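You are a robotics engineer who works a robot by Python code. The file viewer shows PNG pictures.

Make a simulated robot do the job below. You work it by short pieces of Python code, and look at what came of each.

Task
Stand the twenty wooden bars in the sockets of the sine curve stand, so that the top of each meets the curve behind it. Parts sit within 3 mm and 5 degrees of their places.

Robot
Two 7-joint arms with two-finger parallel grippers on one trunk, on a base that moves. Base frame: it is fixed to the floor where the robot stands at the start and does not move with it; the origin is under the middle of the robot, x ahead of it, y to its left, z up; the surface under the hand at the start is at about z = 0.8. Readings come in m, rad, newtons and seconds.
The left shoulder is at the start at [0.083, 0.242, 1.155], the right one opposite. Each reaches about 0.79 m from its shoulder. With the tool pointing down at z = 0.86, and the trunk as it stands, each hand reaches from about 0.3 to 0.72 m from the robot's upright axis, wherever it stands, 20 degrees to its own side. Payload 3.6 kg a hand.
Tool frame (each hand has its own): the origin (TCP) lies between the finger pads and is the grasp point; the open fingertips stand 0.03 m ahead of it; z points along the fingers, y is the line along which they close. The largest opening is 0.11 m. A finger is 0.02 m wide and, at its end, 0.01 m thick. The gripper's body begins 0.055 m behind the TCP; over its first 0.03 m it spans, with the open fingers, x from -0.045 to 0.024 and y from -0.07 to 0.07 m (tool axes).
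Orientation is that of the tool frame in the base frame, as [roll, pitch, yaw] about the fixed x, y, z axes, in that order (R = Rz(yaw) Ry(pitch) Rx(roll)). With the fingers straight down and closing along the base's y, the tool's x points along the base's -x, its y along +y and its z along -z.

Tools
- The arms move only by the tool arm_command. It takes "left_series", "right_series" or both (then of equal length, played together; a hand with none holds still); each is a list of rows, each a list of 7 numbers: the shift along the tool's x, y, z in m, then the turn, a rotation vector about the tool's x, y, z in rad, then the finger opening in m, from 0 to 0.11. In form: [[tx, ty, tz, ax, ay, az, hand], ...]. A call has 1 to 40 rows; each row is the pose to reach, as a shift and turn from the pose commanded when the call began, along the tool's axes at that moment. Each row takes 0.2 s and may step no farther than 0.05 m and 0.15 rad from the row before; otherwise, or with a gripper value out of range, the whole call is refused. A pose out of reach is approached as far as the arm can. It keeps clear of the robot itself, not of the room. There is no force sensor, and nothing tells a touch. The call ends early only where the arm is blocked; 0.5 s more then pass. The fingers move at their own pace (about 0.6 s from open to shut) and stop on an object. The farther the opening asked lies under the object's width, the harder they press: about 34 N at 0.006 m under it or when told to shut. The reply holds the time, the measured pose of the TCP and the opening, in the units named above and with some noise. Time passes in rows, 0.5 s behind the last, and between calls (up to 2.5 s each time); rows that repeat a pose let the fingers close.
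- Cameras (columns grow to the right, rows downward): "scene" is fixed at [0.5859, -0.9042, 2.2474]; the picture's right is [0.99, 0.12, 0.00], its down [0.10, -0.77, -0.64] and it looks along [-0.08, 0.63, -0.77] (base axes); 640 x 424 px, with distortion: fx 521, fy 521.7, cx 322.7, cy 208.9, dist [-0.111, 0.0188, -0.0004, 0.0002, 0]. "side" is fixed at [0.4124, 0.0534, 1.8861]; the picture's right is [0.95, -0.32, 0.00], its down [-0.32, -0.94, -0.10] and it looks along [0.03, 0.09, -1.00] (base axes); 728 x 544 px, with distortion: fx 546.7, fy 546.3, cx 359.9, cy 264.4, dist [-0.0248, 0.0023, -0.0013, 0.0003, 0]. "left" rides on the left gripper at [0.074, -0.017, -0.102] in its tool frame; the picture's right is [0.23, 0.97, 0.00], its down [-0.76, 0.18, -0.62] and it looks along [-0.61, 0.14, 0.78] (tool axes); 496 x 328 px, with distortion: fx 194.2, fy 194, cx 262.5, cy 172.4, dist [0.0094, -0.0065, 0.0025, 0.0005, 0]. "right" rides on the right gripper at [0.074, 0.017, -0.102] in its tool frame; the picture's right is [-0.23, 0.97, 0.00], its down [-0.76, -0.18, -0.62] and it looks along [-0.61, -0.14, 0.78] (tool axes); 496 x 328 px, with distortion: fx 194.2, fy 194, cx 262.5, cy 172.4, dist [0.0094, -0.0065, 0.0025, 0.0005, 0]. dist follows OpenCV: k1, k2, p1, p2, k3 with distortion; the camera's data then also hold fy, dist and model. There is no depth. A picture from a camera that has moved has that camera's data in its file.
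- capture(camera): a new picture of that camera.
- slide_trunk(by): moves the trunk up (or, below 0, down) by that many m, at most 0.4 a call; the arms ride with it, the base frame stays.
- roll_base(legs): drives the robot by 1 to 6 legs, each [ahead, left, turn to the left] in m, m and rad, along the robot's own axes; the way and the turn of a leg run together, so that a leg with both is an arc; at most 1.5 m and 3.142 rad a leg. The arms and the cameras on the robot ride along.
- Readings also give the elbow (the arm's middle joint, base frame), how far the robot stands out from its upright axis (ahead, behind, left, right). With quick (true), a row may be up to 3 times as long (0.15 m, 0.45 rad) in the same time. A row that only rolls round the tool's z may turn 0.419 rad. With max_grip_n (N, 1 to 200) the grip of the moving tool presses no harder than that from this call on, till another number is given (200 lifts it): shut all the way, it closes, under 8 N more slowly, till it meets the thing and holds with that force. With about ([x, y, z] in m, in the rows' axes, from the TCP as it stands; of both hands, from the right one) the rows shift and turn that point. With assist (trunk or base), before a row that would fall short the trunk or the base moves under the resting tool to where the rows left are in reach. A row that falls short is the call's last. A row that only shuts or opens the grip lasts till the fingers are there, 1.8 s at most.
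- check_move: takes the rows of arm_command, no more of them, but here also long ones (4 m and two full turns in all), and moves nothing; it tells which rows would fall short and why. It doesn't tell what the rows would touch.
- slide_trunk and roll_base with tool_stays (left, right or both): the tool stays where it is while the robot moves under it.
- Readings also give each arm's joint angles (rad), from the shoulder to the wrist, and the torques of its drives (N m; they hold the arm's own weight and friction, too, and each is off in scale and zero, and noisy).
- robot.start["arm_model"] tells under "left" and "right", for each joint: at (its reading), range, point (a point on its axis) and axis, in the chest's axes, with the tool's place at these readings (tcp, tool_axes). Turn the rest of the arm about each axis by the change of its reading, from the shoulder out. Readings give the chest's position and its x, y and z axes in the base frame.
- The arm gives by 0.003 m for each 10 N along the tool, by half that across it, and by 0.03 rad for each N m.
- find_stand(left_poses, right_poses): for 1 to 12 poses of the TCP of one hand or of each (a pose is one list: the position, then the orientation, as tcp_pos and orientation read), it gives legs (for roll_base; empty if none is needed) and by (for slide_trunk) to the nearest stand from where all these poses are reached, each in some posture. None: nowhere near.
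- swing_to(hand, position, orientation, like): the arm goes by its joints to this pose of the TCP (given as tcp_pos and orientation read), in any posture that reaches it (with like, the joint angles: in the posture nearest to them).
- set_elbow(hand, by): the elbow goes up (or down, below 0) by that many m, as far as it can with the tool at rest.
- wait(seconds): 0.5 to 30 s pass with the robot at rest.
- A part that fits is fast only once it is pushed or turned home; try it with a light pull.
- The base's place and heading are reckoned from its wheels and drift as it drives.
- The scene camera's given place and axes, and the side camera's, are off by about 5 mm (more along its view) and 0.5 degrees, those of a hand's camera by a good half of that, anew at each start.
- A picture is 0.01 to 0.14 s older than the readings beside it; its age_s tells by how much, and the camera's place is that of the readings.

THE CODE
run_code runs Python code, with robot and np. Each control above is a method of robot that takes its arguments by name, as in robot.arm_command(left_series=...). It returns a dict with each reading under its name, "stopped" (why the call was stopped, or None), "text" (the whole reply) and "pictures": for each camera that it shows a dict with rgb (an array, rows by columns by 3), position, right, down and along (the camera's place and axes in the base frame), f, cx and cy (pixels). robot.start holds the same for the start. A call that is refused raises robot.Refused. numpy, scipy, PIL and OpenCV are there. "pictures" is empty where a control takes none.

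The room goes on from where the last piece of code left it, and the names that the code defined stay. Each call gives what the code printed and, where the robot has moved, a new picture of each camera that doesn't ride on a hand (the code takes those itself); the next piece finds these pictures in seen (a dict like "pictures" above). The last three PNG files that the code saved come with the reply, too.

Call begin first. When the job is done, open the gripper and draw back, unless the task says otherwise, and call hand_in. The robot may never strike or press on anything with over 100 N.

Request:
begin()

```text
The code runs in /workdir/runs/start0.
t: 0.0
left_tcp_pos: [0.4253, 0.3868, 1.1782]
left_orientation: [3.141, 0.0, -3.14]
left_gripper_width: 0.1099
left_joint angles: [-0.028, 2.243, 0.414, 1.761, 2.861, -1.918, 1.025]
left_joint torques: [7.9, 11.61, 6.15, -3.6, -0.04, 0.09, 0.07]
left_elbow: [0.1497, 0.4789, 1.3478]
right_tcp_pos: [0.3494, -0.0079, 1.1481]
right_orientation: [3.141, -0.001, -3.141]
right_gripper_width: 0.1098
right_joint angles: [2.272, 0.265, -1.491, 1.892, -1.662, 1.965, -2.128]
right_joint torques: [12.41, 1.31, 7.67, -1.57, -0.09, -0.13, 0.04]
right_elbow: [0.3474, -0.2946, 1.3135]
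trunk travel left (down, up): [-0.271, 0.492]
robot x, y, heading: [-0.0023, -0.0012, -0.0]
stands out: [0.483, 0.278, 0.556, 0.348]
chest position: [0.0631, 0.0009, 1.1581]
chest axes: [[0.9846, 0.0, -0.175], [0.0, 1.0, -0.0002], [0.175, 0.0002, 0.9846]]
at 0 s; pictures: scene, side
```

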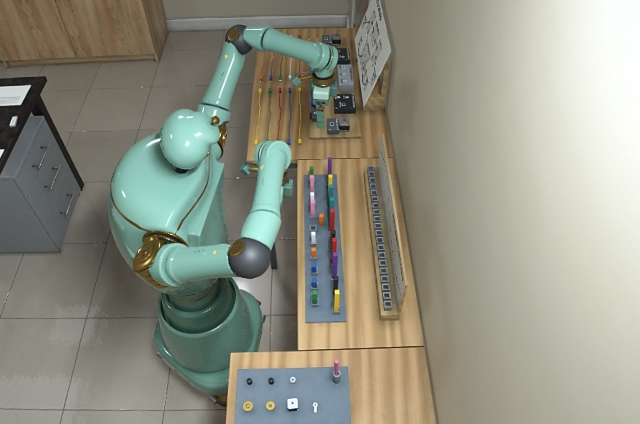

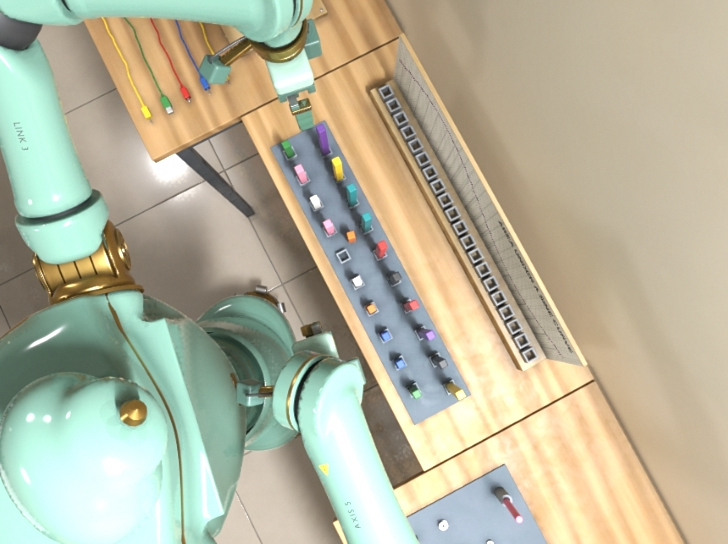

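```python
import cv2, time, json
from PIL import Image
print(robot.start.keys())
print(robot.start['arm_model'])
print(robot.start['text'])
def save(name,rgb,scale=1,crop=None):
    im=rgb
    if crop: im=im[crop[1]:crop[3],crop[0]:crop[2]]
    if scale!=1: im=cv2.resize(im,None,fx=scale,fy=scale,interpolation=cv2.INTER_CUBIC)
    Image.fromarray(im).save(name+'.png')
P=robot.start['pictures']
print({k:{a:b for a,b in v.items() if a!='rgb'} for k,v in P.items()})
save('a',P['side']['rgb'],3,(240,20,620,460))
l=robot.capture(camera='left'); r=robot.capture(camera='right')
save('l',l['pictures']['left']['rgb'],2); save('r',r['pictures']['right']['rgb'],2)
print({a:b for a,b in r['pictures']['right'].items() if a!='rgb'})
print(r['text'])
```

```text
dict_keys(['stopped', 'text', 't', 'left_tcp_pos', 'left_orientation', 'left_gripper_width', 'left_joint angles', 'left_joint torques', 'left_elbow', 'right_tcp_pos', 'right_orientation', 'right_gripper_width', 'right_joint angles', 'right_joint torques', 'right_elbow', 'trunk travel left (down, up)', 'robot x, y, heading', 'stands out', 'chest position', 'chest axes', 'pictures', 'arm_model'])
{'left': {'at': [-0.02862, 2.24222, 0.41434, 1.76104, 2.8599, -1.91794, 1.02521], 'range': [[-1.15192, 2.96706], [-0.40143, 2.56563], [-2.56563, 2.56563], [0.03491, 2.51327], [-2.86234, 2.86234], [-2.86234, 2.86234], [-3.00197, 3.00197]], 'point': [[0.0194, 0.1735, 0.0002], [0.0194, 0.2415, 0.0002], [0.021, 0.3148, 0.0584], [0.0518, 0.4785, 0.2027], [0.1407, 0.4632, 0.2374], [0.3177, 0.3861, 0.27], [0.3274, 0.3861, 0.2159]], 'axis': [[0.0, -1.0, -0.0002], [0.9996, 0.0, -0.0282], [-0.0175, -0.7829, -0.6219], [0.3822, 0.5696, -0.7277], [-0.904, 0.3939, -0.1665], [-0.8162, -0.4504, 0.3619], [-0.176, -0.0006, 0.9844]], 'slides': [False, False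, False, False, False, False, False], 'tcp': [0.3512, 0.3862, 0.083], 'tool_axes': [[-0.9844, -0.001, -0.176], [-0.0011, 1.0, 0.0004], [0.176, 0.0006, -0.9844]]}, 'right': {'at': [2.27277, 0.26512, -1.48981, 1.89141, -1.66173, 1.96507, -2.12686], 'range': [[-1.15192, 2.96706], [-0.40143, 2.56563], [-2.56563, 2.56563], [0.03491, 2.51327], [-2.86234, 2.86234], [-2.86234, 2.86234], [-3.00197, 3.00197]], 'point': [[0.0194, -0.1739, 0.0002], [0.0194, -0.2419, 0.0001], [0.0883, -0.2664, 0.0585], [0.2535, -0.2956, 0.2014], [0.2667, -0.2023, 0.2228], [0.2486, -0.0073, 0.2272], [0.2581, -0.0073, 0.173]], 'axis': [[0.0, -1.0, -0.0002], [0.6461, 0.0001, -0.7633], [0.7366, -0.2621, 0.6235], [-0.6601, -0.0781, 0.7471], [-0.0926, 0.9955, 0.0223], [-0.6372, 0.4571, -0.6206], [0.1742, 0.0003, -0.9847]], 'slides': [False, False, False, False, False, False, False], 'tcp': [0.2817, -0.0073, 0.0401], 'tool_axes': [[-0.9847, -0.0002, -0.1742], [-0.0003, 1.0, 0.0002], [0.1742, 0.0003, -0.9847]]}}
t: 0.0
left_tcp_pos: [0.4253, 0.3868, 1.1782]
left_orientation: [3.141, 0.0, -3.14]
left_gripper_width: 0.1099
left_joint angles: [-0.028, 2.243, 0.414, 1.761, 2.861, -1.918, 1.025]
left_joint torques: [7.9, 11.61, 6.15, -3.6, -0.04, 0.09, 0.07]
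left_elbow: [0.1497, 0.4789, 1.3478]
right_tcp_pos: [0.3494, -0.0079, 1.1481]
right_orientation: [3.141, -0.001, -3.141]
right_gripper_width: 0.1098
right_joint angles: [2.272, 0.265, -1.491, 1.892, -1.662, 1.965, -2.128]
right_joint torques: [12.41, 1.31, 7.67, -1.57, -0.09, -0.13, 0.04]
right_elbow: [0.3474, -0.2946, 1.3135]
trunk travel left (down, up): [-0.271, 0.492]
robot x, y, heading: [-0.0023, -0.0012, -0.0]
stands out: [0.483, 0.278, 0.556, 0.348]
chest position: [0.0631, 0.0009, 1.1581]
chest axes: [[0.9846, 0.0, -0.175], [0.0, 1.0, -0.0002], [0.175, 0.0002, 0.9846]]
{'scene': {'position': array([ 0.5859, -0.9042,  2.2474]), 'right': array([0.9922, 0.1247, 0.    ]), 'down': array([ 0.0963, -0.7662, -0.6354]), 'along': array([-0.0792,  0.6304, -0.7722]), 'f': 521.0, 'cx': 322.7, 'cy': 208.9, 'fy': 521.7, 'dist': array([-0.111 ,  0.0188, -0.0004,  0.0002,  0.    ]), 'model': 'radial', 'age_s': 0.07}, 'right': {'position': array([0.2741, 0.0101, 1.2503]), 'right': array([0.228 , 0.9737, 0.001 ]), 'down': array([ 0.762 , -0.179 ,  0.6223]), 'along': array([ 0.6061, -0.1412, -0.7827]), 'f': 194.2, 'cx': 262.5, 'cy': 172.4, 'fy': 194.0, 'dist': array([ 0.0094, -0.0065,  0.0025,  0.0005,  0.    ]), 'model': 'radial', 'age_s': 0.026}, 'left': {'position': array([0.3511, 0.3703, 1.2807]), 'right': array([-0.2282,  0.9736, -0.001 ]), 'down': array([0.7609, 0.179 , 0.6236]), 'along': array([ 0.6074,  0.1416, -0.7817]), 'f': 194.2, 'cx': 262.5, 'cy': 172.4, 'fy': 194.0, 'dist': array([ 0.0094, -0.0065,  0.0025,  0.0005,  0.    ]), 'model': 'radial', 'age_s': 0.043}, 'side': {'position': array([0.4124, 0.0534, 1.8861]), 'right': array([ 0.9475, -0.3198,  0.    ]), 'down': array([-0.3183, -0.9431, -0.0961]), 'along': array([ 0.0307,  0.0911, -0.9954]), 'f': 546.7, 'cx': 359.9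, 'cy': 264.4, 'fy': 546.3, 'dist': array([-0.0248,  0.0023, -0.0013,  0.0003,  0.    ]), 'model': 'radial', 'age_s': 0.092}}
{'position': array([0.2741, 0.0101, 1.2503]), 'right': array([0.228 , 0.9737, 0.001 ]), 'down': array([ 0.762 , -0.179 ,  0.6223]), 'along': array([ 0.6061, -0.1412, -0.7827]), 'f': 194.2, 'cx': 262.5, 'cy': 172.4, 'fy': 194.0, 'dist': array([ 0.0094, -0.0065,  0.0025,  0.0005,  0.    ]), 'model': 'radial', 'age_s': 0.026}
taken
at 0 s; pictures: a.png, l.png, r.png
```

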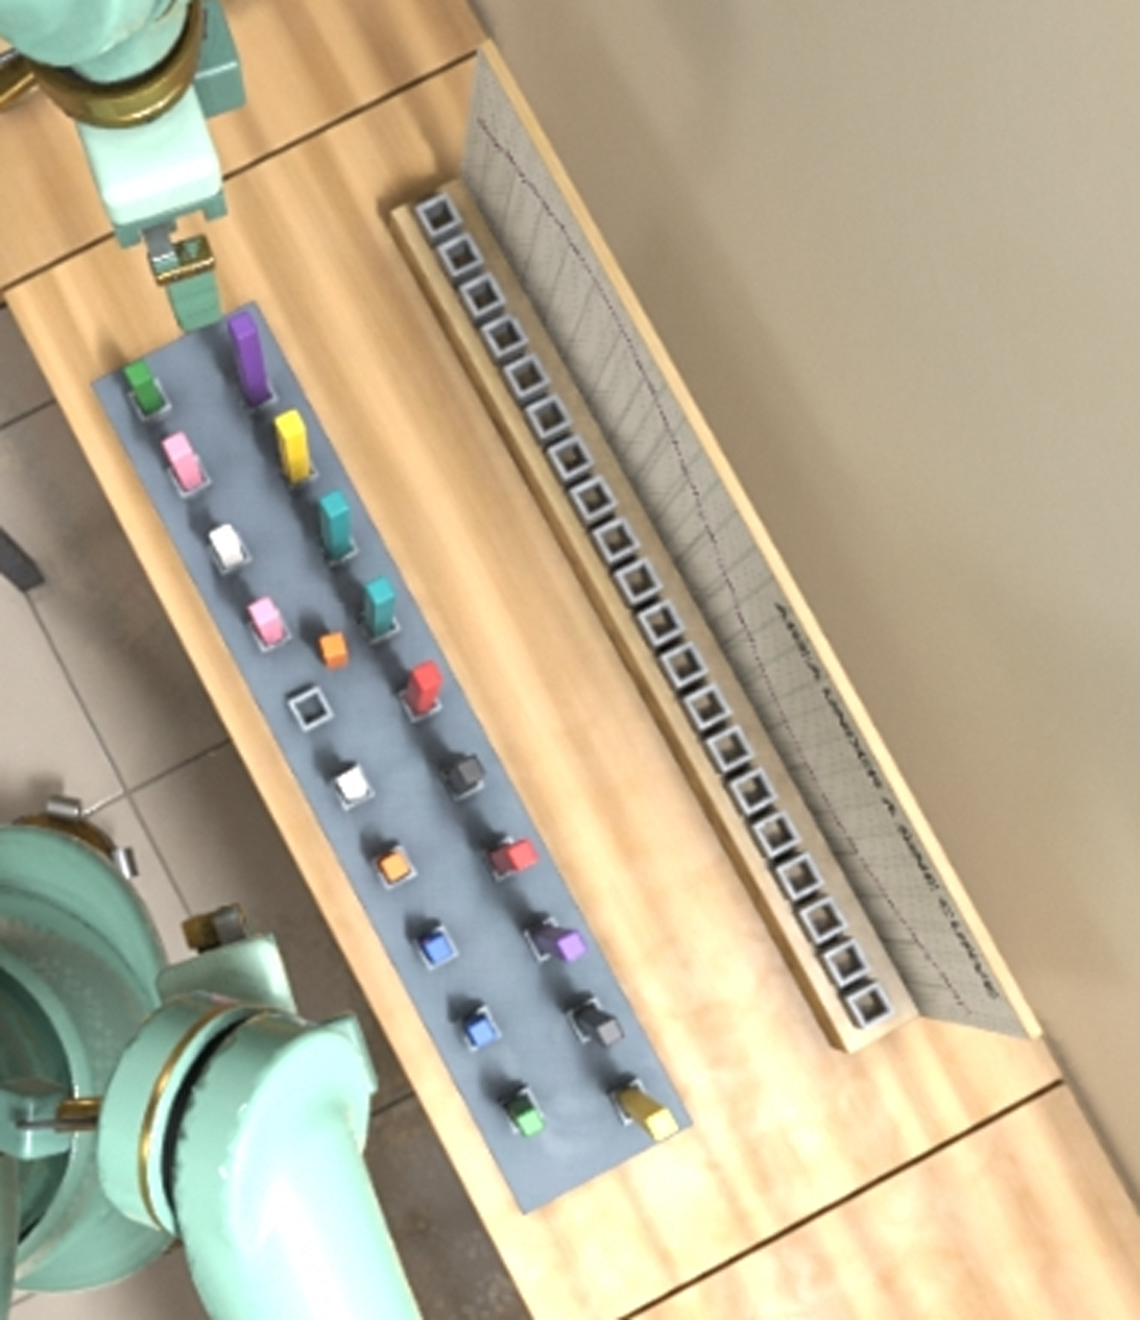

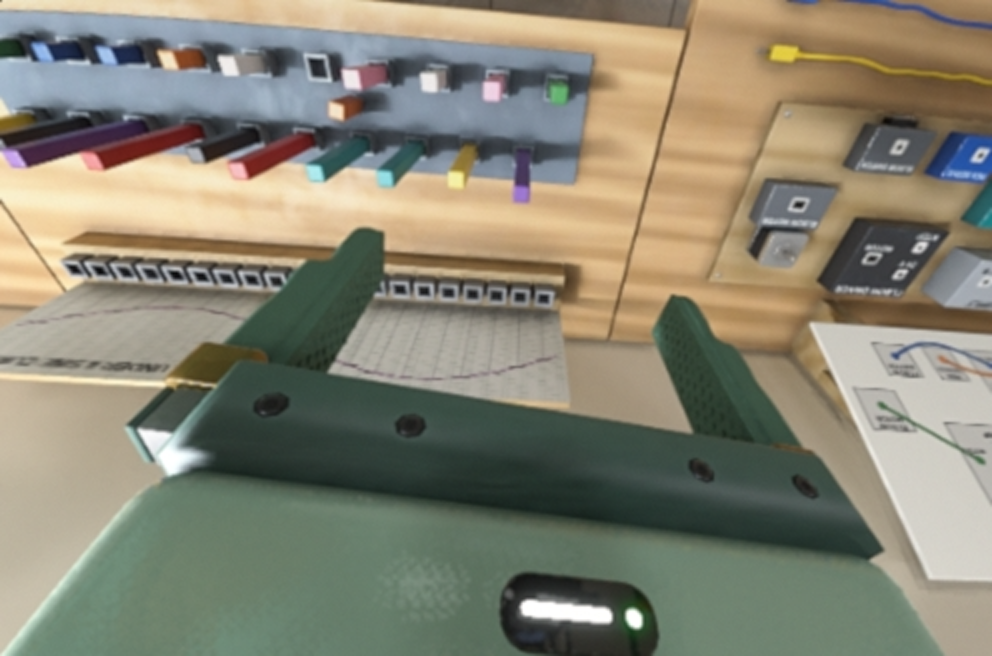

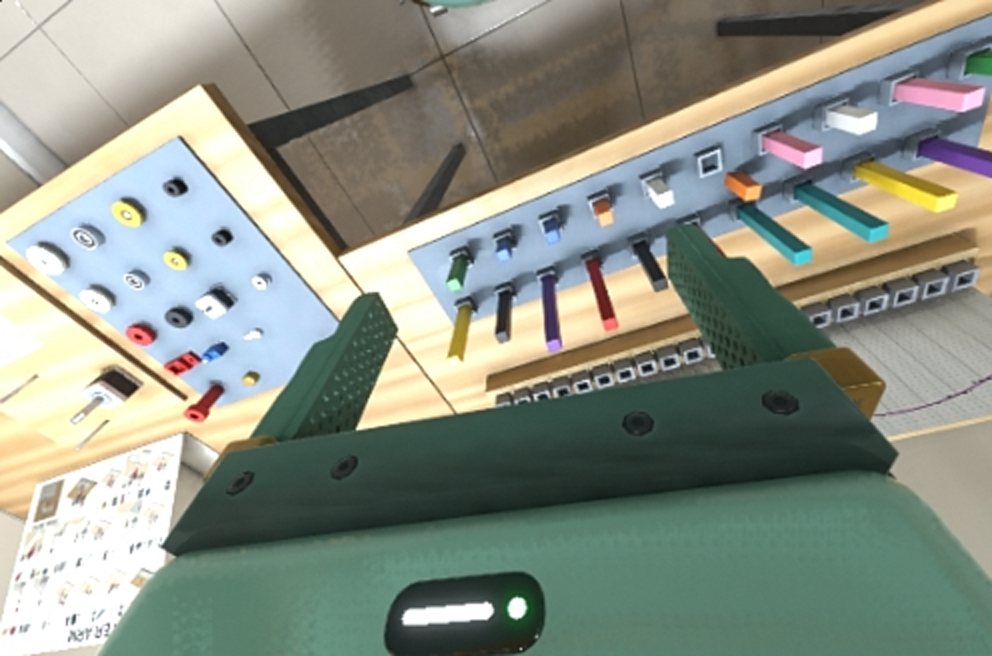

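```python
from scipy.spatial.transform import Rotation as Rot
np.set_printoptions(precision=4,suppress=True,linewidth=160)
def Kof(c): return np.array([[c['f'],0,c['cx']],[0,c.get('fy',c['f']),c['cy']],[0,0,1.]])
def Rof(c):
    R=np.array([c['right'],c['down'],c['along']]); u,s,v=np.linalg.svd(R); return u@v
def ray(c,uv):
    uv=np.array(uv,float).reshape(-1,1,2)
    n=cv2.undistortPoints(uv,Kof(c),np.array(c['dist'])).reshape(-1,2)
    d=np.c_[n,np.ones(len(n))]@Rof(c)
    return d/np.linalg.norm(d,axis=1)[:,None]
def onz(c,uv,z):
    d=ray(c,uv); p=np.array(c['position']); return p+d*((z-p[2])/d[:,2])[:,None]
def proj(c,X):
    X=np.array(X,float).reshape(-1,3)
    Y=(X-np.array(c['position']))@Rof(c).T
    return cv2.projectPoints(Y,np.zeros(3),np.zeros(3),Kof(c),np.array(c['dist']))[0].reshape(-1,2)
def tri(obs):
    A=np.zeros((3,3));b=np.zeros(3)
    for c,uv in obs:
        d=ray(c,uv)[0];M=np.eye(3)-np.outer(d,d);A+=M;b+=M@np.array(c['position'])
    X=np.linalg.solve(A,b)
    return X,[np.round(proj(c,X)[0]-uv,1) for c,uv in obs]
S=P['side'];C=P['scene']
def s3(u,v): return ((u+.5)/3-.5+240,(v+.5)/3-.5+20)
for n,uv in dict(mat1=(92,382),mat2=(254,302),mat3=(692,1123),mat4=(527,1212),s1=(437,215),s20=(868,1003),empty=(310,708),t1=(7,288),t2=(478,55)).items():
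    print(n,onz(S,s3(*uv),0.8),onz(S,s3(*uv),0.83))
save('a',C['rgb'],4,(280,120,440,360))
print(robot.start['t'])
```

```text
mat1 [[0.3497 0.4394 0.8   ]] [[0.3514 0.4287 0.83  ]]
mat2 [[0.4717 0.4574 0.8   ]] [[0.4701 0.4462 0.83  ]]
mat3 [[ 0.569 -0.158  0.8  ]] [[ 0.5647 -0.1522  0.83  ]]
mat4 [[ 0.4484 -0.1772  0.8   ]] [[ 0.4474 -0.1709  0.83  ]]
s1 [[0.6103 0.4759 0.8   ]] [[0.6048 0.4642 0.83  ]]
s20 [[ 0.7048 -0.1222  0.8   ]] [[ 0.6968 -0.1173  0.83  ]]
empty [[0.4195 0.1802 0.8   ]] [[0.4193 0.1767 0.83  ]]
t1 [[0.3145 0.5212 0.8   ]] [[0.3172 0.5083 0.83  ]]
t2 [[0.6749 0.5763 0.8   ]] [[0.6676 0.5619 0.83  ]]
0.0
at 0 s; pictures: a.png
```

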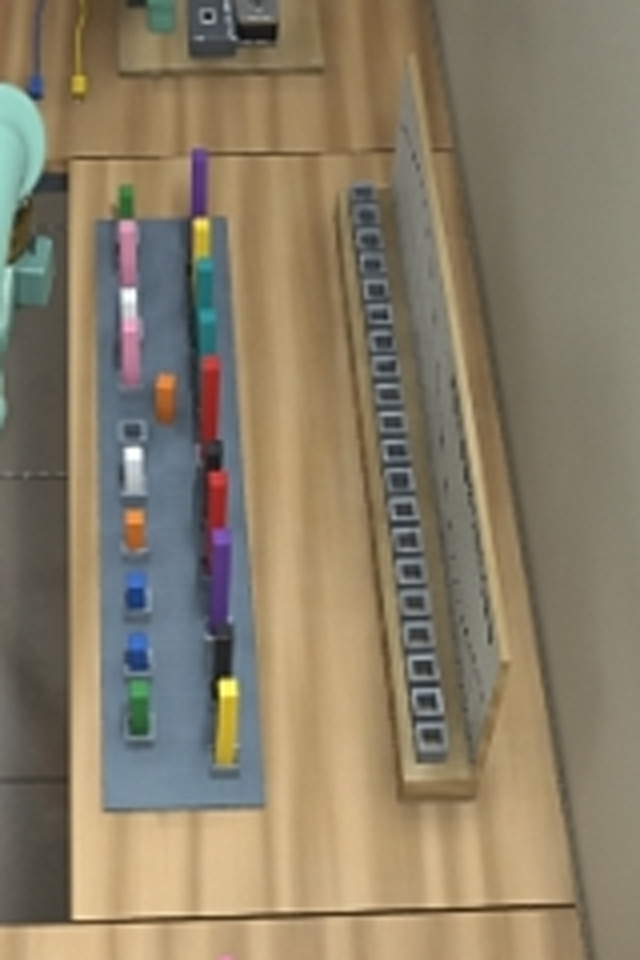

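```python
import pickle
def rpy2R(o): return Rot.from_euler('xyz',o).as_matrix()
def meas(r,h): return np.array(r[h+'_tcp_pos'],float),rpy2R(r[h+'_orientation'])
PSI=np.radians(9.0)
def frame(psi): return np.array([np.cos(psi),np.sin(psi),0]),np.array([-np.sin(psi),np.cos(psi),0]),np.array([0,0,1.])
en,er,ez=frame(PSI)
def Rt(t,yaw=0,psi=None):
    a,b,c=frame((PSI if psi is None else psi)+np.radians(yaw)); t=np.radians(t)
    z=np.sin(t)*a-np.cos(t)*c; y=b; x=np.cross(y,z); return np.c_[x,y,z]
cmd={h:meas(robot.start,h) for h in('left','right')}
cmd['left']=(cmd['left'][0],Rt(0,0,0));cmd['right']=(cmd['right'][0],Rt(0,0,0))
grip={'left':0.11,'right':0.11}
def row(h,p,R,g):
    p0,R0=cmd[h]
    return [float(v) for v in np.r_[R0.T@(p-p0),Rot.from_matrix(R0.T@R).as_rotvec(),g]]
def chk(h,poses):
    r=robot.check_move(**{h+'_series':[row(h,p,R,grip[h]) for p,R in poses]}); return r
for t in (30,45):
  for p in [(0.60,0.465,0.88),(0.70,-0.12,0.88),(0.38,0.42,0.85),(0.43,0.1,0.85),(0.46,-0.11,0.85),(0.54,-0.11,0.9)]:
    p=np.array(p)
    r=chk('left',[(p+[0,0,.2],Rt(t)),(p,Rt(t))]); print(t,p,r['text'][:400])
print(r.keys())
for i in range(4):
    q=robot.capture(camera='left'); print(q.keys(), q['pictures']['left']['position'])
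```

```text
30 [0.6   0.465 0.88 ] every row is in reach
30 [ 0.7  -0.12  0.88] left hand would fall short: row 1, 2 (row 1: joint 2 at its end (1 is at the shoulder); short by 0.328 m and 0.314 rad; no clear posture reaches the last pose from here; it does with the base 0.071 m ahead and -0.071 to the left; with assist the robot looks for a place from which the rows are in reach)
30 [0.38 0.42 0.85] every row is in reach
30 [0.43 0.1  0.85] left hand would fall short: row 1, 2 (row 1: the arm would meet the other arm; short by 0.03 m and 0.052 rad; another posture of the arm reaches the last pose; with assist the robot looks for a place from which the rows are in reach)
30 [ 0.46 -0.11  0.85] left hand would fall short: row 1, 2 (row 1: joint 2 at its end (1 is at the shoulder); short by 0.231 m and 0.244 rad; another posture of the arm reaches the last pose; with assist the robot looks for a place from which the rows are in reach)
30 [ 0.54 -0.11  0.9 ] left hand would fall short: row 1, 2 (row 1: joint 2 at its end (1 is at the shoulder); short by 0.248 m and 0.262 rad; another posture of the arm reaches the last pose; with assist the robot looks for a place from which the rows are in reach)
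45 [0.6   0.465 0.88 ] every row is in reach
45 [ 0.7  -0.12  0.88] left hand would fall short: row 1, 2 (row 1: joint 2 at its end (1 is at the shoulder); short by 0.316 m and 0.436 rad; no clear posture reaches the last pose from here; it does with the base 0.1 m ahead and 0.0 to the left; with assist the robot looks for a place from which the rows are in reach)
45 [0.38 0.42 0.85] left hand would fall short: row 1, 2 (row 1: joint 4 at its end (1 is at the shoulder); short by 0.013 m and 0.07 rad; another posture of the arm reaches the last pose; with assist the robot looks for a place from which the rows are in reach)
45 [0.43 0.1  0.85] left hand would fall short: row 1, 2 (row 1: joint 2 at its end (1 is at the shoulder); short by 0.028 m and 0.07 rad; another posture of the arm reaches the last pose; with assist the robot looks for a place from which the rows are in reach)
45 [ 0.46 -0.11  0.85] left hand would fall short: row 1, 2 (row 1: joint 2 at its end (1 is at the shoulder); short by 0.23 m and 0.367 rad; another posture of the arm reaches the last pose; with assist the robot looks for a place from which the rows are in reach)
45 [ 0.54 -0.11  0.9 ] left hand would fall short: row 1, 2 (row 1: joint 2 at its end (1 is at the shoulder); short by 0.242 m and 0.384 rad; another posture of the arm reaches the last pose; with assist the robot looks for a place from which the rows are in reach)
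dict_keys(['stopped', 'text', 'left hand would fall short', 'pictures'])
dict_keys(['stopped', 'text', 'taken', 'pictures']) [0.3511 0.3703 1.2807]
dict_keys(['stopped', 'text', 'taken', 'pictures']) [0.3511 0.3703 1.2807]
dict_keys(['stopped', 'text', 'taken', 'pictures']) [0.3511 0.3703 1.2807]
dict_keys(['stopped', 'text', 'taken', 'pictures']) [0.3511 0.3703 1.2807]
at 0 s; pictures: scene, side
```

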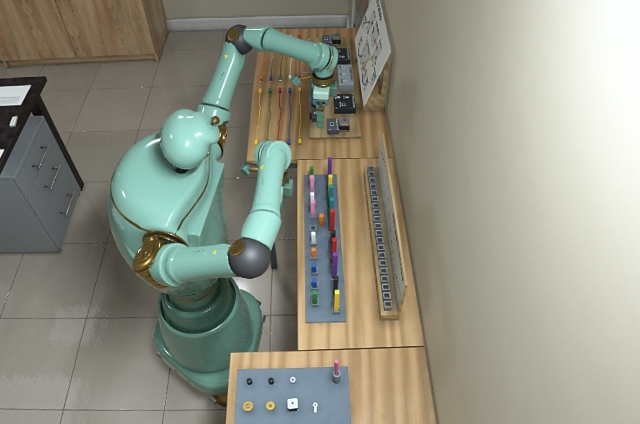

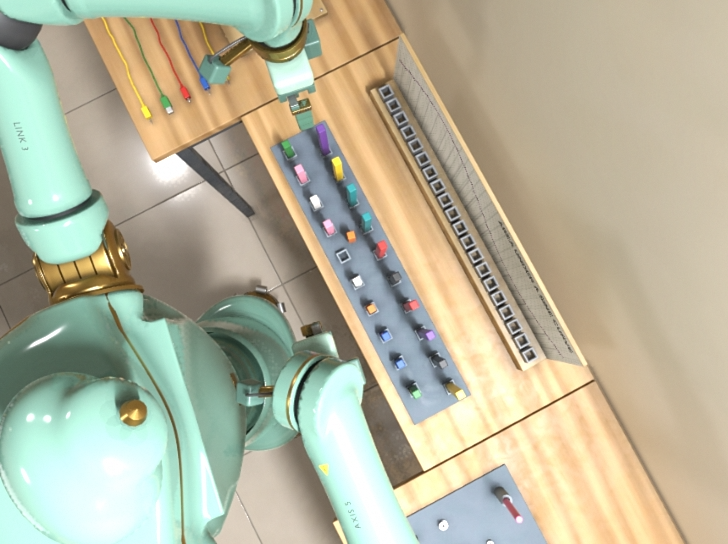

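```python
from scipy.optimize import least_squares
AM=robot.start['arm_model']
def rotm(a,t):
    K=np.array([[0,-a[2],a[1]],[a[2],0,-a[0]],[-a[1],a[0],0]]); return np.eye(3)+np.sin(t)*K+(1-np.cos(t))*K@K
AMn={h:dict(at=np.array(m['at']),lo=np.array(m['range'])[:,0],hi=np.array(m['range'])[:,1],pt=np.array(m['point']),ax=np.array(m['axis'])/np.linalg.norm(m['axis'],axis=1)[:,None],tcp=np.array(m['tcp']),R=np.array(m['tool_axes']).T) for h,m in AM.items()}
def chest(r): return np.array(r['chest position']),np.array(r['chest axes']).T
CH=chest(robot.start)
def fk(h,q,ch=None):
    m=AMn[h]; c,Rc=CH if ch is None else ch
    R=Rc.copy();t=c.copy();pts=[];axs=[]
    for i in range(7):
        pts.append(R@m['pt'][i]+t);axs.append(R@m['ax'][i])
        Ri=rotm(m['ax'][i],q[i]-m['at'][i]); t=t+R@(m['pt'][i]-Ri@m['pt'][i]); R=R@Ri
    return R@m['tcp']+t,R@m['R'],np.array(pts),np.array(axs)
def ik(h,p,R,q0,ch=None,it=60,w=0.0,qref=None):
    m=AMn[h];q=np.array(q0,float)
    for k in range(it):
        pp,RR,pts,axs=fk(h,q,ch)
        e=np.r_[p-pp,0.3*Rot.from_matrix(R@RR.T).as_rotvec()]
        if np.linalg.norm(e)<2e-4 and k>3: break
        J=np.r_[np.cross(axs,pp-pts).T,0.3*axs.T]
        Ji=J.T@np.linalg.inv(J@J.T+1e-4*np.eye(6)); dq=Ji@e
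        if w and k<it-10:
            mid=(m['lo']+m['hi'])/2 if qref is None else qref
            dq+=w*(np.eye(7)-Ji@J)@(mid-q)
        s=np.abs(dq).max()
        if s>0.4:dq*=0.4/s
        q=np.clip(q+dq,m['lo']+0.02,m['hi']-0.02)
    return q,np.linalg.norm(e)
for h in('left','right'):
    o=fk(h,robot.start[h+'_joint angles']); print(o[0],o[1].round(3),o[2])
rng=np.random.default_rng(0)
p=np.array([0.55,0.17,0.92]);sol=[]
m=AMn['left']
for i in range(80):
    q,e=ik('left',p,Rt(30),rng.uniform(m['lo'],m['hi']))
    if e<1e-3: sol.append(np.r_[q,fk('left',q)[2][3]])
sol=np.array(sol);print(sol[np.argsort(sol[:,0])].round(2))
```

```text
[0.4233 0.3869 1.1785] [[-1.    -0.001  0.001]
 [-0.001  1.     0.   ]
 [-0.001  0.    -1.   ]] [[0.0822 0.1744 1.1549]
 [0.0822 0.2424 1.1549]
 [0.094  0.3157 1.2119]
 [0.1495 0.4793 1.3487]
 [0.2431 0.464  1.3674]
 [0.4231 0.3869 1.3685]
 [0.4232 0.3869 1.3135]]
[ 0.3475 -0.0066  1.1477] [[-1.    -0.001 -0.002]
 [-0.001  1.    -0.001]
 [ 0.002 -0.001 -1.   ]] [[ 0.0822 -0.173   1.1549]
 [ 0.0822 -0.241   1.1549]
 [ 0.1603 -0.2655  1.2002]
 [ 0.3481 -0.2946  1.3119]
 [ 0.3648 -0.2013  1.3305]
 [ 0.3478 -0.0063  1.3377]
 [ 0.3476 -0.0064  1.2826]]
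[[ 0.61 -0.38  0.01  1.93  0.35 -2.27  0.8   0.23  0.13  0.9 ]
 [ 0.61 -0.38  0.01  1.93  0.35 -2.27  0.8   0.23  0.13  0.9 ]
 [ 0.61 -0.38  0.01  1.93  0.35 -2.27  0.8   0.23  0.13  0.9 ]
 [ 0.61 -0.38  0.01  1.93  0.35 -2.27  0.8   0.23  0.13  0.9 ]
 [ 0.61 -0.38  0.01  1.93  0.35 -2.27  0.8   0.23  0.13  0.9 ]
 [ 0.61 -0.38  0.01  1.93  0.35 -2.27  0.8   0.23  0.13  0.9 ]
 [ 0.62 -0.28 -0.07  1.93  0.5  -2.35  0.95  0.24  0.15  0.9 ]
 [ 0.62 -0.27 -0.08  1.93  0.52 -2.36  0.98  0.24  0.16  0.9 ]
 [ 0.62 -0.25 -0.09  1.93  0.54 -2.37  1.    0.24  0.16  0.89]
 [ 0.62 -0.25 -0.1   1.93  1.9   2.38  2.36  0.24  0.16  0.89]
 [ 0.62 -0.24 -0.1   1.93  0.56 -2.38  1.02  0.24  0.17  0.89]
 [ 0.65 -0.08 -0.22  1.93  2.01  2.47  2.48  0.25  0.21  0.89]
 [ 0.65 -0.06 -0.24  1.93  2.02  2.47  2.5   0.25  0.22  0.89]
 [ 0.66 -0.02 -0.27  1.93  2.06  2.48  2.54  0.25  0.23  0.89]
 [ 0.75  0.21 -0.47  1.93  1.11 -2.47  1.61  0.27  0.29  0.91]
 [ 0.81  0.3  -0.57  1.93  2.48  2.43  2.98  0.28  0.32  0.92]
 [ 0.92  0.45 -0.75  1.93  1.28 -2.3   1.8   0.3   0.36  0.96]
 [ 0.95  0.47 -0.78  1.93  2.78  2.28 -2.98  0.3   0.36  0.96]
 [ 0.96  0.48 -0.81  1.93  2.81  2.26 -2.95  0.3   0.37  0.97]
 [ 1.5   0.69 -1.5   1.93 -2.84  1.77 -2.27  0.33  0.42  1.09]
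 [ 1.5   0.69 -1.5   1.93 -2.84  1.77 -2.27  0.33  0.42  1.09]
 [ 1.5   0.69 -1.5   1.93 -2.84  1.77 -2.27  0.33  0.42  1.09]
 [ 1.51  0.69 -1.51  1.93 -2.84  1.77 -2.26  0.34  0.42  1.1 ]
 [ 1.63  0.69 -1.66  1.93 -2.74  1.66 -2.15  0.34  0.42  1.12]
 [ 1.68  0.68 -1.71  1.93  1.41 -1.63  2.    0.34  0.42  1.13]
 [ 1.81  0.66 -1.89  1.93  1.41 -1.5   2.02  0.35  0.41  1.16]
 [ 1.96  0.61 -2.06  1.93  1.42 -1.36  2.05  0.35  0.4   1.2 ]
 [ 1.96  0.6  -2.08  1.93 -2.48  1.35 -1.85  0.35  0.4   1.2 ]
 [ 2.06  0.55 -2.21  1.93 -2.41  1.24 -1.76  0.35  0.39  1.23]
 [ 2.07  0.55 -2.21  1.93  1.42 -1.23  2.07  0.35  0.38  1.23]
 [ 2.21  0.43 -2.42  1.93  1.41 -1.03  2.11  0.35  0.35  1.27]
 [ 2.22  0.43 -2.42  1.93  1.41 -1.02  2.11  0.35  0.35  1.27]
 [ 2.25  0.39 -2.47  1.93 -2.24  0.96 -1.53  0.35  0.34  1.28]
 [ 2.29  0.34 -2.53  1.93 -2.21  0.89 -1.48  0.35  0.33  1.29]
 [ 2.3   0.33 -2.55  1.93  1.4  -0.88  2.14  0.35  0.33  1.29]
 [ 2.3   0.33 -2.55  1.93 -2.2   0.88 -1.46  0.35  0.33  1.29]
 [ 2.3   0.33 -2.55  1.93 -2.2   0.88 -1.46  0.35  0.33  1.29]]
at 0 s; pictures: none, as the robot has not moved
```

```python
from scipy.spatial.transform import Slerp
last={'r':robot.start}
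SH=[]   # all shots
def seg(pa,Ra,pb,Rb,v=0.04,w=0.12,nmin=1):
    rv=Rot.from_matrix(Ra.T@Rb).as_rotvec()
    n=max(nmin,int(np.ceil(max(np.linalg.norm(pb-pa)/v,np.linalg.norm(rv)/w)-1e-9)))
    return [(pa+(pb-pa)*k/n,Ra@Rot.from_rotvec(rv*k/n).as_matrix()) for k in range(1,n+1)]
class Short(Exception): pass
def play(h,poses,gs,check=True,**kw):
    for i in range(0,len(poses),40):
        rows=[row(h,p,R,g) for (p,R),g in zip(poses[i:i+40],gs[i:i+40])]
        if check:
            c=robot.check_move(**{h+'_series':rows})
            if 'every row is in reach' not in c['text']: raise Short(c['text'])
        r=robot.arm_command(**{h+'_series':rows},**kw); last['r']=r
        cmd[h]=poses[i:i+40][-1]; grip[h]=gs[i:i+40][-1]
        pm,Rm=meas(r,h)
        e=pm-cmd[h][0]; a=Rot.from_matrix(Rm@cmd[h][1].T).as_rotvec()
        if r['stopped'] or np.linalg.norm(e)>0.006 or np.linalg.norm(a)>0.04:
            print('!!',r['text']); cmd[h]=(pm,Rm); raise Short(str(r['stopped'])+str(e)+str(a))
    return r
def go(h,way,g=None,v=0.04,w=0.12,hold=0,**kw):
    g=grip[h] if g is None else g
    poses=[];p,R=cmd[h]
    for pb,Rb in way:
        pb=np.array(pb,float);Rb=R if Rb is None else Rb
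        poses+=seg(p,R,pb,Rb,v,w);p,R=pb,Rb
    poses+=[poses[-1]]*hold
    return play(h,poses,[g]*len(poses),**kw)
def err(h):
    pm,Rm=meas(last['r'],h); return (pm-cmd[h][0])*1000,np.degrees(Rot.from_matrix(Rm@cmd[h][1].T).as_rotvec())
def shot(h,name=None,scale=2):
    c=robot.capture(camera=h)['pictures'][h]; c=dict(c); c['cam']=h
    if h in cmd: c['tool']=meas(last['r'],h); c['cmd']=cmd[h]; c['q']=last['r'][h+'_joint angles']; c['g']=last['r'][h+'_gripper_width']
    c['id']=len(SH);SH.append(c)
    if name: save(name,c['rgb'],scale)
    return c
r=go('right',[((0.50,-0.03,1.08),Rt(45))],hold=2)
print(r['text'],err('right'))
c=shot('right','r')
```

```text
t: 2.0
left_tcp_pos: [0.4249, 0.3871, 1.1785]
left_orientation: [3.141, 0.0, -3.14]
left_gripper_width: 0.1099
left_joint angles: [-0.028, 2.241, 0.414, 1.761, 2.861, -1.92, 1.025]
left_joint torques: [7.38, 11.95, 6.24, -3.4, -0.05, 0.09, 0.14]
left_elbow: [0.1497, 0.4789, 1.3478]
right_tcp_pos: [0.4996, -0.0261, 1.0788]
right_orientation: [3.139, 0.783, -2.981]
right_gripper_width: 0.1098
right_joint angles: [2.222, 0.374, -1.834, 2.105, -2.487, 1.539, -1.895]
right_joint torques: [13.78, 0.3, 7.88, -0.32, -0.79, -0.29, 0.07]
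right_elbow: [0.3509, -0.3259, 1.2868]
right joints allow a turn about the tool's z of: [5.236, -1.92]
trunk travel left (down, up): [-0.271, 0.492]
robot x, y, heading: [-0.0023, -0.0012, -0.0]
stands out: [0.537, 0.278, 0.556, 0.392]
chest position: [0.0629, 0.0008, 1.1582]
chest axes: [[0.9846, 0.0, -0.1748], [0.0, 1.0, -0.0001], [0.1748, 0.0001, 0.9846]] (array([-0.4,  3.9, -1.2]), array([0.0821, 0.1523, 0.3062]))
at 2 s; pictures: scene, side, r.png
```

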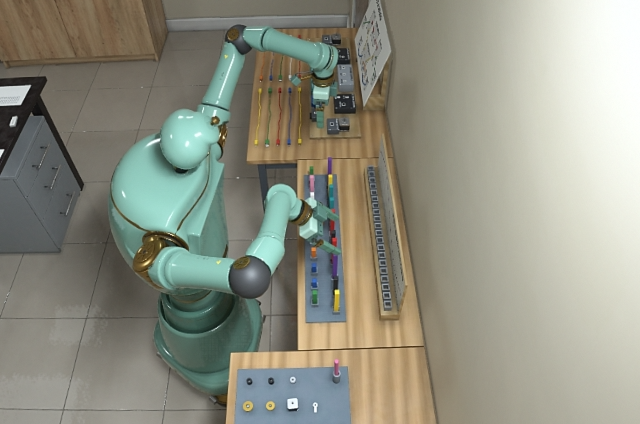

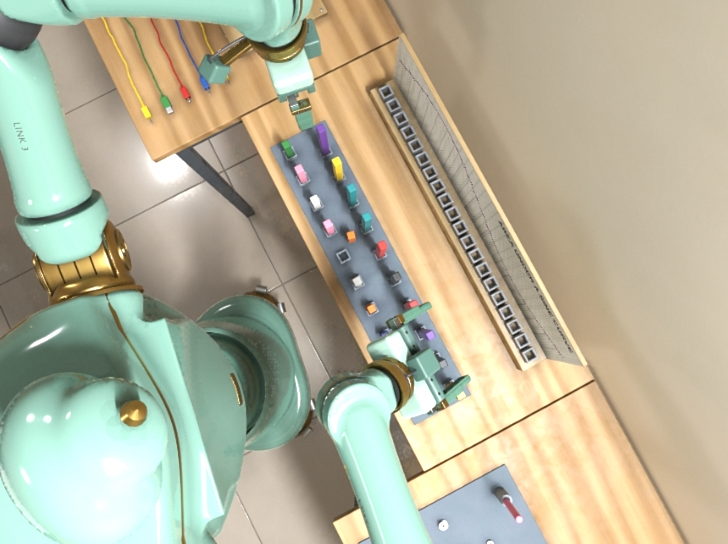

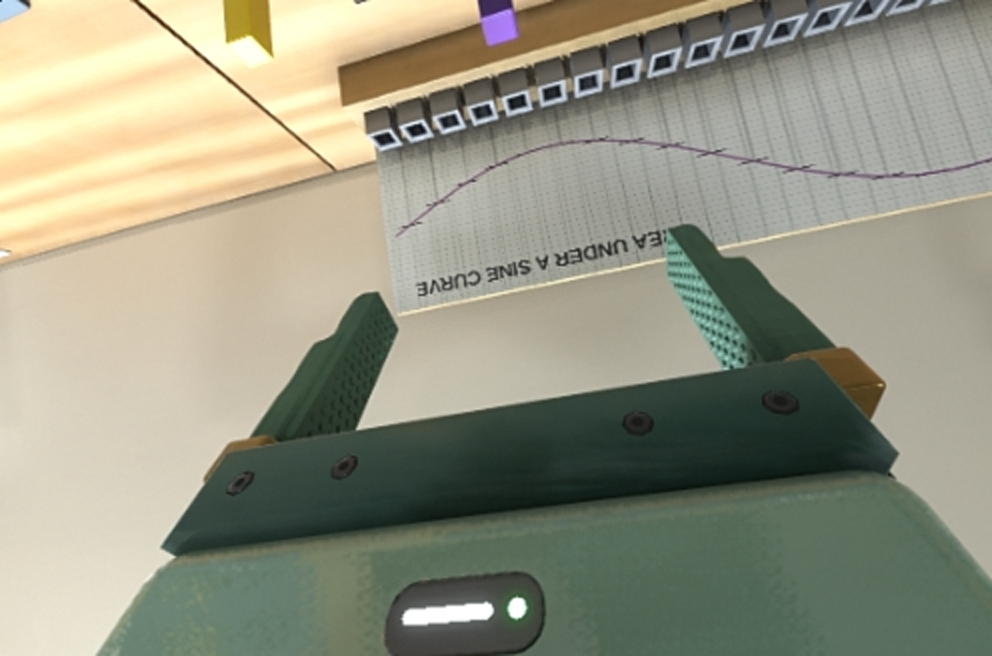

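```python
for i in range(4):
    r=robot.wait(seconds=0.5);last['r']=r;c=shot('right')
    print(r['right_tcp_pos'],r['right_orientation'],c['position'],c['along'],r['left_tcp_pos'])
def up(c,name,scale=2): save(name,c['rgb'][::-1,::-1].copy(),scale)
r=go('right',[((0.45,0.10,1.07),Rt(30))],hold=2);print(err('right'));up(shot('right'),'a')
r=go('right',[((0.40,0.08,1.04),Rt(5))],hold=2);print(err('right'));up(shot('right'),'b')
r=go('right',[((0.42,-0.06,1.04),Rt(5))],hold=2);print(err('right'));up(shot('right'),'c')
```

```text
[0.4996, -0.026, 1.0788] [3.139, 0.783, -2.983] [ 0.3744 -0.0297  1.1005] [ 0.9919  0.0168 -0.126 ] [0.425, 0.3872, 1.1783]
[0.4996, -0.0259, 1.0788] [3.139, 0.783, -2.983] [ 0.3744 -0.0296  1.1005] [ 0.9918  0.0168 -0.1262] [0.4251, 0.3872, 1.1783]
[0.4996, -0.0259, 1.0787] [3.139, 0.783, -2.983] [ 0.3744 -0.0297  1.1005] [ 0.9918  0.0168 -0.1263] [0.4251, 0.3872, 1.1783]
[0.4996, -0.0259, 1.0787] [3.139, 0.783, -2.983] [ 0.3744 -0.0297  1.1005] [ 0.9918  0.0168 -0.1263] [0.4251, 0.3872, 1.1783]
(array([-1. , -1.3, -1. ]), array([0.0638, 0.1028, 0.0177]))
(array([-1.2,  1.3,  1. ]), array([-0.0268, -0.0468,  0.0837]))
(array([-1.8,  1.7,  0. ]), array([-0.0268, -0.0468,  0.0837]))
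at 9 s; pictures: scene, side, a.png, b.png, c.png
```

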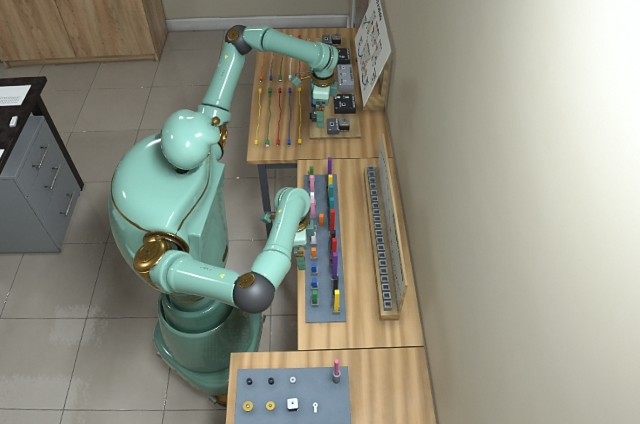

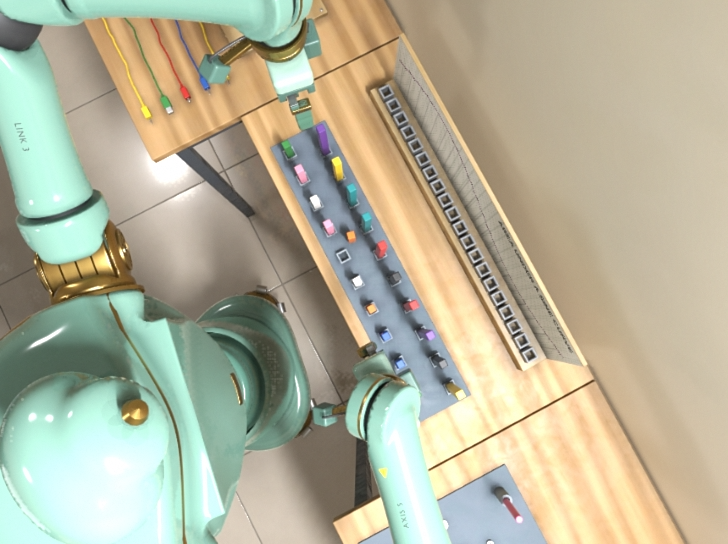

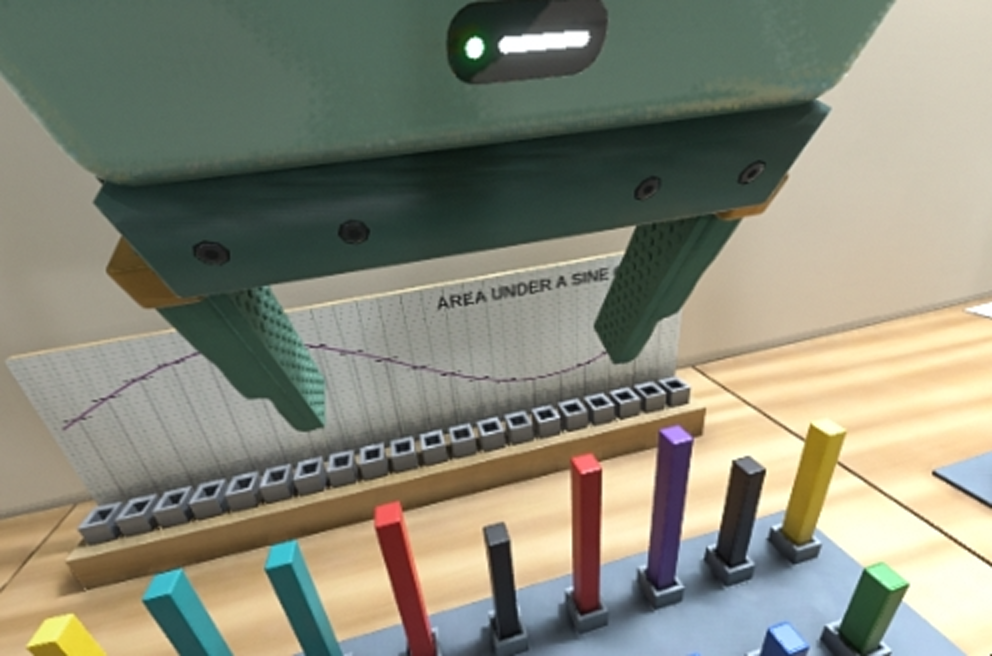

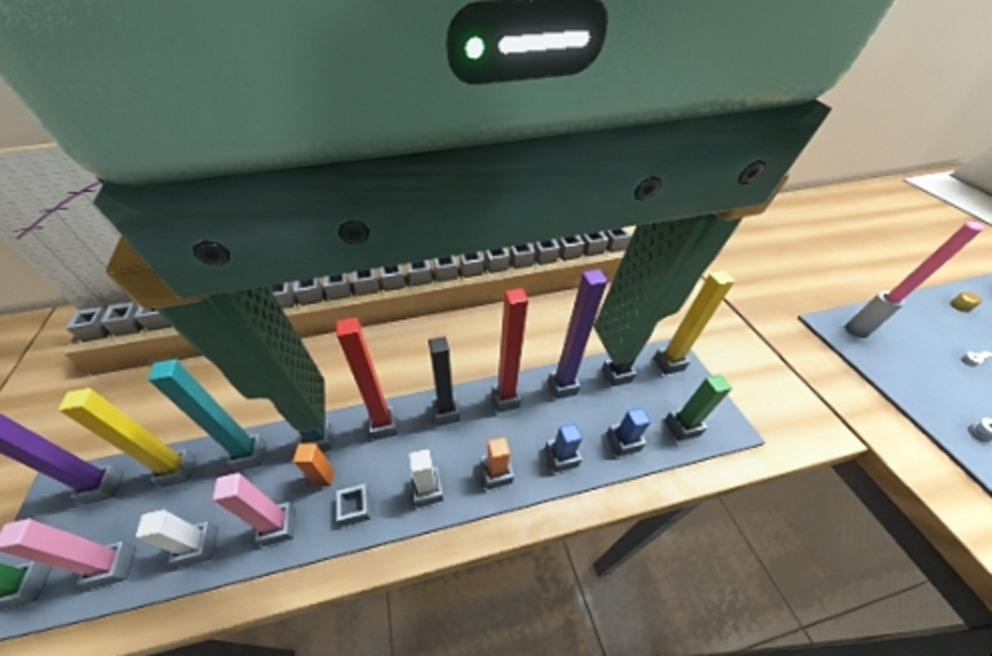

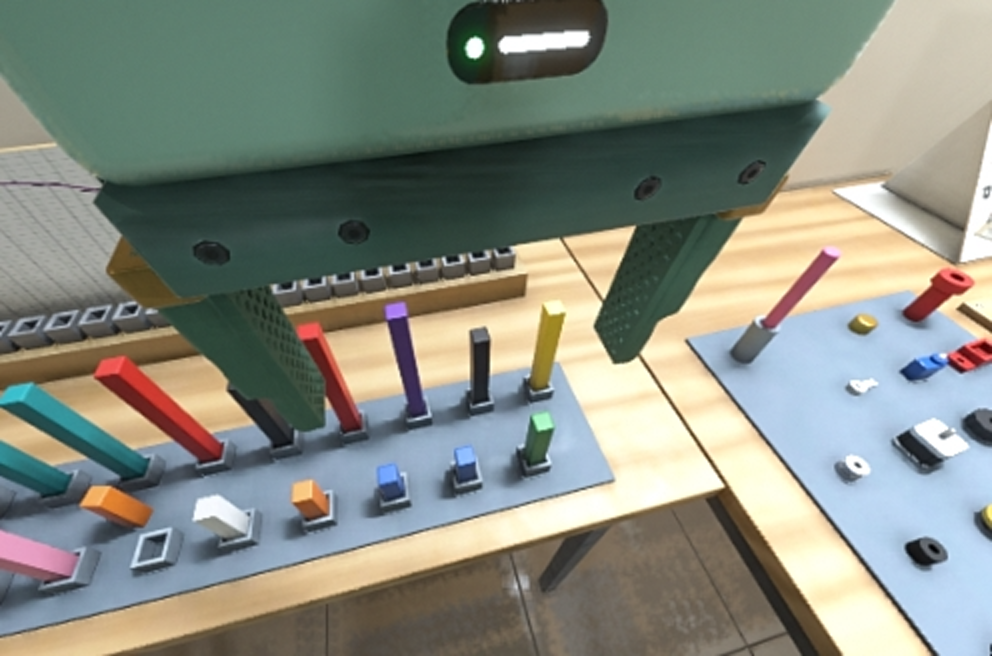

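```python
def U(u,v,s=2): return np.array([495-((u+.5)/s-.5),327-((v+.5)/s-.5)])
def D(u,v,s=2): return np.array([(u+.5)/s-.5,(v+.5)/s-.5])
T=lambda X:np.array([X@en,X@er,X[2]])
A,B,Cc,Z=SH[5],SH[6],SH[7],SH[0]
def sc4(u,v): return np.array([(u+.5)/4-.5+280,(v+.5)/4-.5+120])
pts=dict(
 yel=[(A,U(826,426)),(B,U(721,277)),(Cc,U(553,307)),(Z,D(249,50))],
 blk=[(A,U(748,465)),(Cc,U(479,333))],
 pur=[(A,U(676,434)),(B,U(594,276)),(Cc,U(396,311)),(Z,D(501,26))],
 red=[(A,U(586,462)),(B,U(516,296)),(Cc,U(310,330))],
 blk2=[(A,U(495,532)),(B,U(438,345))],
 red2=[(A,U(388,512)),(B,U(348,326)),(Cc,U(113,367))],
 teal=[(A,U(165,585)),(B,U(164,370))],
 green=[(A,U(884,577)),(B,U(717,384)),(Cc,U(541,423))],
 blue=[(A,U(786,637)),(B,U(637,417)),(Cc,U(465,457))],
 blue2=[(B,U(568,434)),(Cc,U(389,476))],
 orange=[(B,U(498,448)),(Cc,U(306,492))],
 white=[(B,U(420,461)),(Cc,U(209,510))],
 orfree=[(B,U(306,455)),(Cc,U(96,498))],
 empty=[(B,U(351,503)),(Cc,U(151,548)),(S,s3(310,708))],
 matc=[(B,U(764,442)),(Cc,U(613,480)),(S,s3(527,1212))],
 s20=[(A,U(676,384)),(Z,D(384,138)),(S,s3(868,1003)),(Cc,U(504,251))],
 s1=[(A,U(99,517)),(B,U(85,316)),(S,s3(437,215))],
 boardTR=[(Z,D(399,314)),(S,s3(1033,1036)),(C,sc4(503,662))],
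 boardTL=[(A,U(9,358)),(S,s3(480,45)),(C,sc4(410,56))],
 baseTR=[(A,U(705,407)),(Z,D(342,104)),(Cc,U(527,272))],
 baseBR=[(A,U(703,433)),(Z,D(339,67)),(Cc,U(525,294))],
 gear=[(S,(333,522)),(C,(231,353)),(P['right'],D(204,84))],
 gearleg=[(P['right'],D(412,80)),(C,(222,400))],
 tablec=[(B,U(866,451)),(Cc,U(723,489)),(S,(425,470))],
)
for k,o in pts.items():
    X,e=tri(o);print(k,X,T(X),[list(a) for a in e])
print(onz(P['right'],D(412,80),0),onz(P['right'],D(458,146),0))
```

```text
yel [ 0.5342 -0.1311  0.9225] [ 0.5071 -0.213   0.9225] [[np.float64(0.1), np.float64(-0.0)], [np.float64(-0.0), np.float64(0.2)], [np.float64(0.1), np.float64(0.0)], [np.float64(-0.5), np.float64(-0.4)]]
blk [ 0.5251 -0.0741  0.9073] [ 0.507  -0.1554  0.9073] [[np.float64(0.3), np.float64(0.5)], [np.float64(-0.1), np.float64(-0.4)]]
pur [ 0.5156 -0.0165  0.9492] [ 0.5066 -0.0969  0.9492] [[np.float64(0.6), np.float64(0.1)], [np.float64(-0.4), np.float64(-0.1)], [np.float64(0.6), np.float64(0.5)], [np.float64(-1.1), np.float64(-1.1)]]
red [0.5085 0.0401 0.9421] [ 0.5086 -0.04    0.9421] [[np.float64(0.4), np.float64(-0.3)], [np.float64(-0.4), np.float64(0.4)], [np.float64(0.0), np.float64(-0.1)]]
blk2 [0.4947 0.0984 0.9099] [0.504  0.0198 0.9099] [[np.float64(0.0), np.float64(-0.6)], [np.float64(-0.1), np.float64(0.4)]]
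red2 [0.4888 0.1555 0.9426] [0.5071 0.0771 0.9426] [[np.float64(0.2), np.float64(-0.7)], [np.float64(-0.3), np.float64(-0.2)], [np.float64(0.1), np.float64(0.7)]]
teal [0.4726 0.2738 0.9292] [0.5096 0.1965 0.9292] [[np.float64(0.7), np.float64(0.2)], [np.float64(-0.6), np.float64(-0.2)]]
green [ 0.4646 -0.1135  0.8755] [ 0.4411 -0.1848  0.8755] [[np.float64(-0.0), np.float64(-0.5)], [np.float64(-0.2), np.float64(0.0)], [np.float64(0.1), np.float64(0.3)]]
blue [ 0.4564 -0.0572  0.8468] [ 0.4418 -0.1279  0.8468] [[np.float64(0.2), np.float64(-0.9)], [np.float64(-0.5), np.float64(-0.1)], [np.float64(0.2), np.float64(0.6)]]
blue2 [0.4487 0.0004 0.8408] [ 0.4433 -0.0698  0.8408] [[np.float64(-0.1), np.float64(-0.5)], [np.float64(0.1), np.float64(0.5)]]
orange [0.4395 0.0581 0.8464] [ 0.4432 -0.0114  0.8464] [[np.float64(-0.1), np.float64(-0.4)], [np.float64(0.0), np.float64(0.4)]]
white [0.4288 0.1163 0.8581] [0.4418 0.0478 0.8581] [[np.float64(-0.1), np.float64(-0.7)], [np.float64(-0.0), np.float64(0.8)]]
orfree [0.4433 0.2021 0.8526] [0.4695 0.1302 0.8526] [[np.float64(-0.0), np.float64(-0.0)], [np.float64(-0.0), np.float64(0.0)]]
empty [0.4198 0.1773 0.8113] [0.4423 0.1094 0.8113] [[np.float64(1.3), np.float64(-0.3)], [np.float64(-0.3), np.float64(0.1)], [np.float64(0.4), np.float64(0.7)]]
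matc [ 0.4463 -0.1784  0.8025] [ 0.4129 -0.246   0.8025] [[np.float64(0.9), np.float64(0.3)], [np.float64(0.7), np.float64(0.7)], [np.float64(-0.7), np.float64(1.2)]]
s20 [ 0.6876 -0.1166  0.8588] [ 0.6609 -0.2227  0.8588] [[np.float64(1.3), np.float64(0.1)], [np.float64(-0.1), np.float64(-0.5)], [np.float64(0.0), np.float64(2.3)], [np.float64(0.8), np.float64(0.3)]]
s1 [0.6022 0.4538 0.8528] [0.6658 0.354  0.8528] [[np.float64(0.5), np.float64(0.8)], [np.float64(0.6), np.float64(-1.2)], [np.float64(1.0), np.float64(0.5)]]
boardTR [ 0.7224 -0.1334  1.009 ] [ 0.6927 -0.2448  1.009 ] [[np.float64(-0.2), np.float64(0.1)], [np.float64(-1.9), np.float64(0.9)], [np.float64(1.2), np.float64(-0.3)]]
boardTL [0.6265 0.479  1.0052] [0.6937 0.3751 1.0052] [[np.float64(2.1), np.float64(-0.6)], [np.float64(-0.3), np.float64(2.4)], [np.float64(1.0), np.float64(-0.5)]]
baseTR [ 0.6715 -0.1439  0.8362] [ 0.6407 -0.2472  0.8362] [[np.float64(0.2), np.float64(0.3)], [np.float64(-0.3), np.float64(0.5)], [np.float64(0.2), np.float64(-0.5)]]
baseBR [ 0.6679 -0.1429  0.8042] [ 0.6374 -0.2457  0.8042] [[np.float64(0.4), np.float64(0.3)], [np.float64(-1.2), np.float64(0.3)], [np.float64(0.6), np.float64(-0.4)]]
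gear [ 0.2365 -0.3028  0.7962] [ 0.1863 -0.336   0.7962] [[np.float64(-0.4), np.float64(-0.4)], [np.float64(0.2), np.float64(0.1)], [np.float64(-0.4), np.float64(0.1)]]
gearleg [ 0.209  -0.2608  0.3159] [ 0.1657 -0.2902  0.3159] [[np.float64(-17.4), np.float64(-21.6)], [np.float64(22.7), np.float64(-5.4)]]
tablec [ 0.4349 -0.2701  0.7934] [ 0.3873 -0.3348  0.7934] [[np.float64(1.0), np.float64(0.7)], [np.float64(0.9), np.float64(0.6)], [np.float64(-0.9), np.float64(1.2)]]
[[ 0.2917 -0.3035  0.    ]] [[ 0.4716 -0.2375  0.    ]]
at 9 s; pictures: none, as the robot has not moved
```

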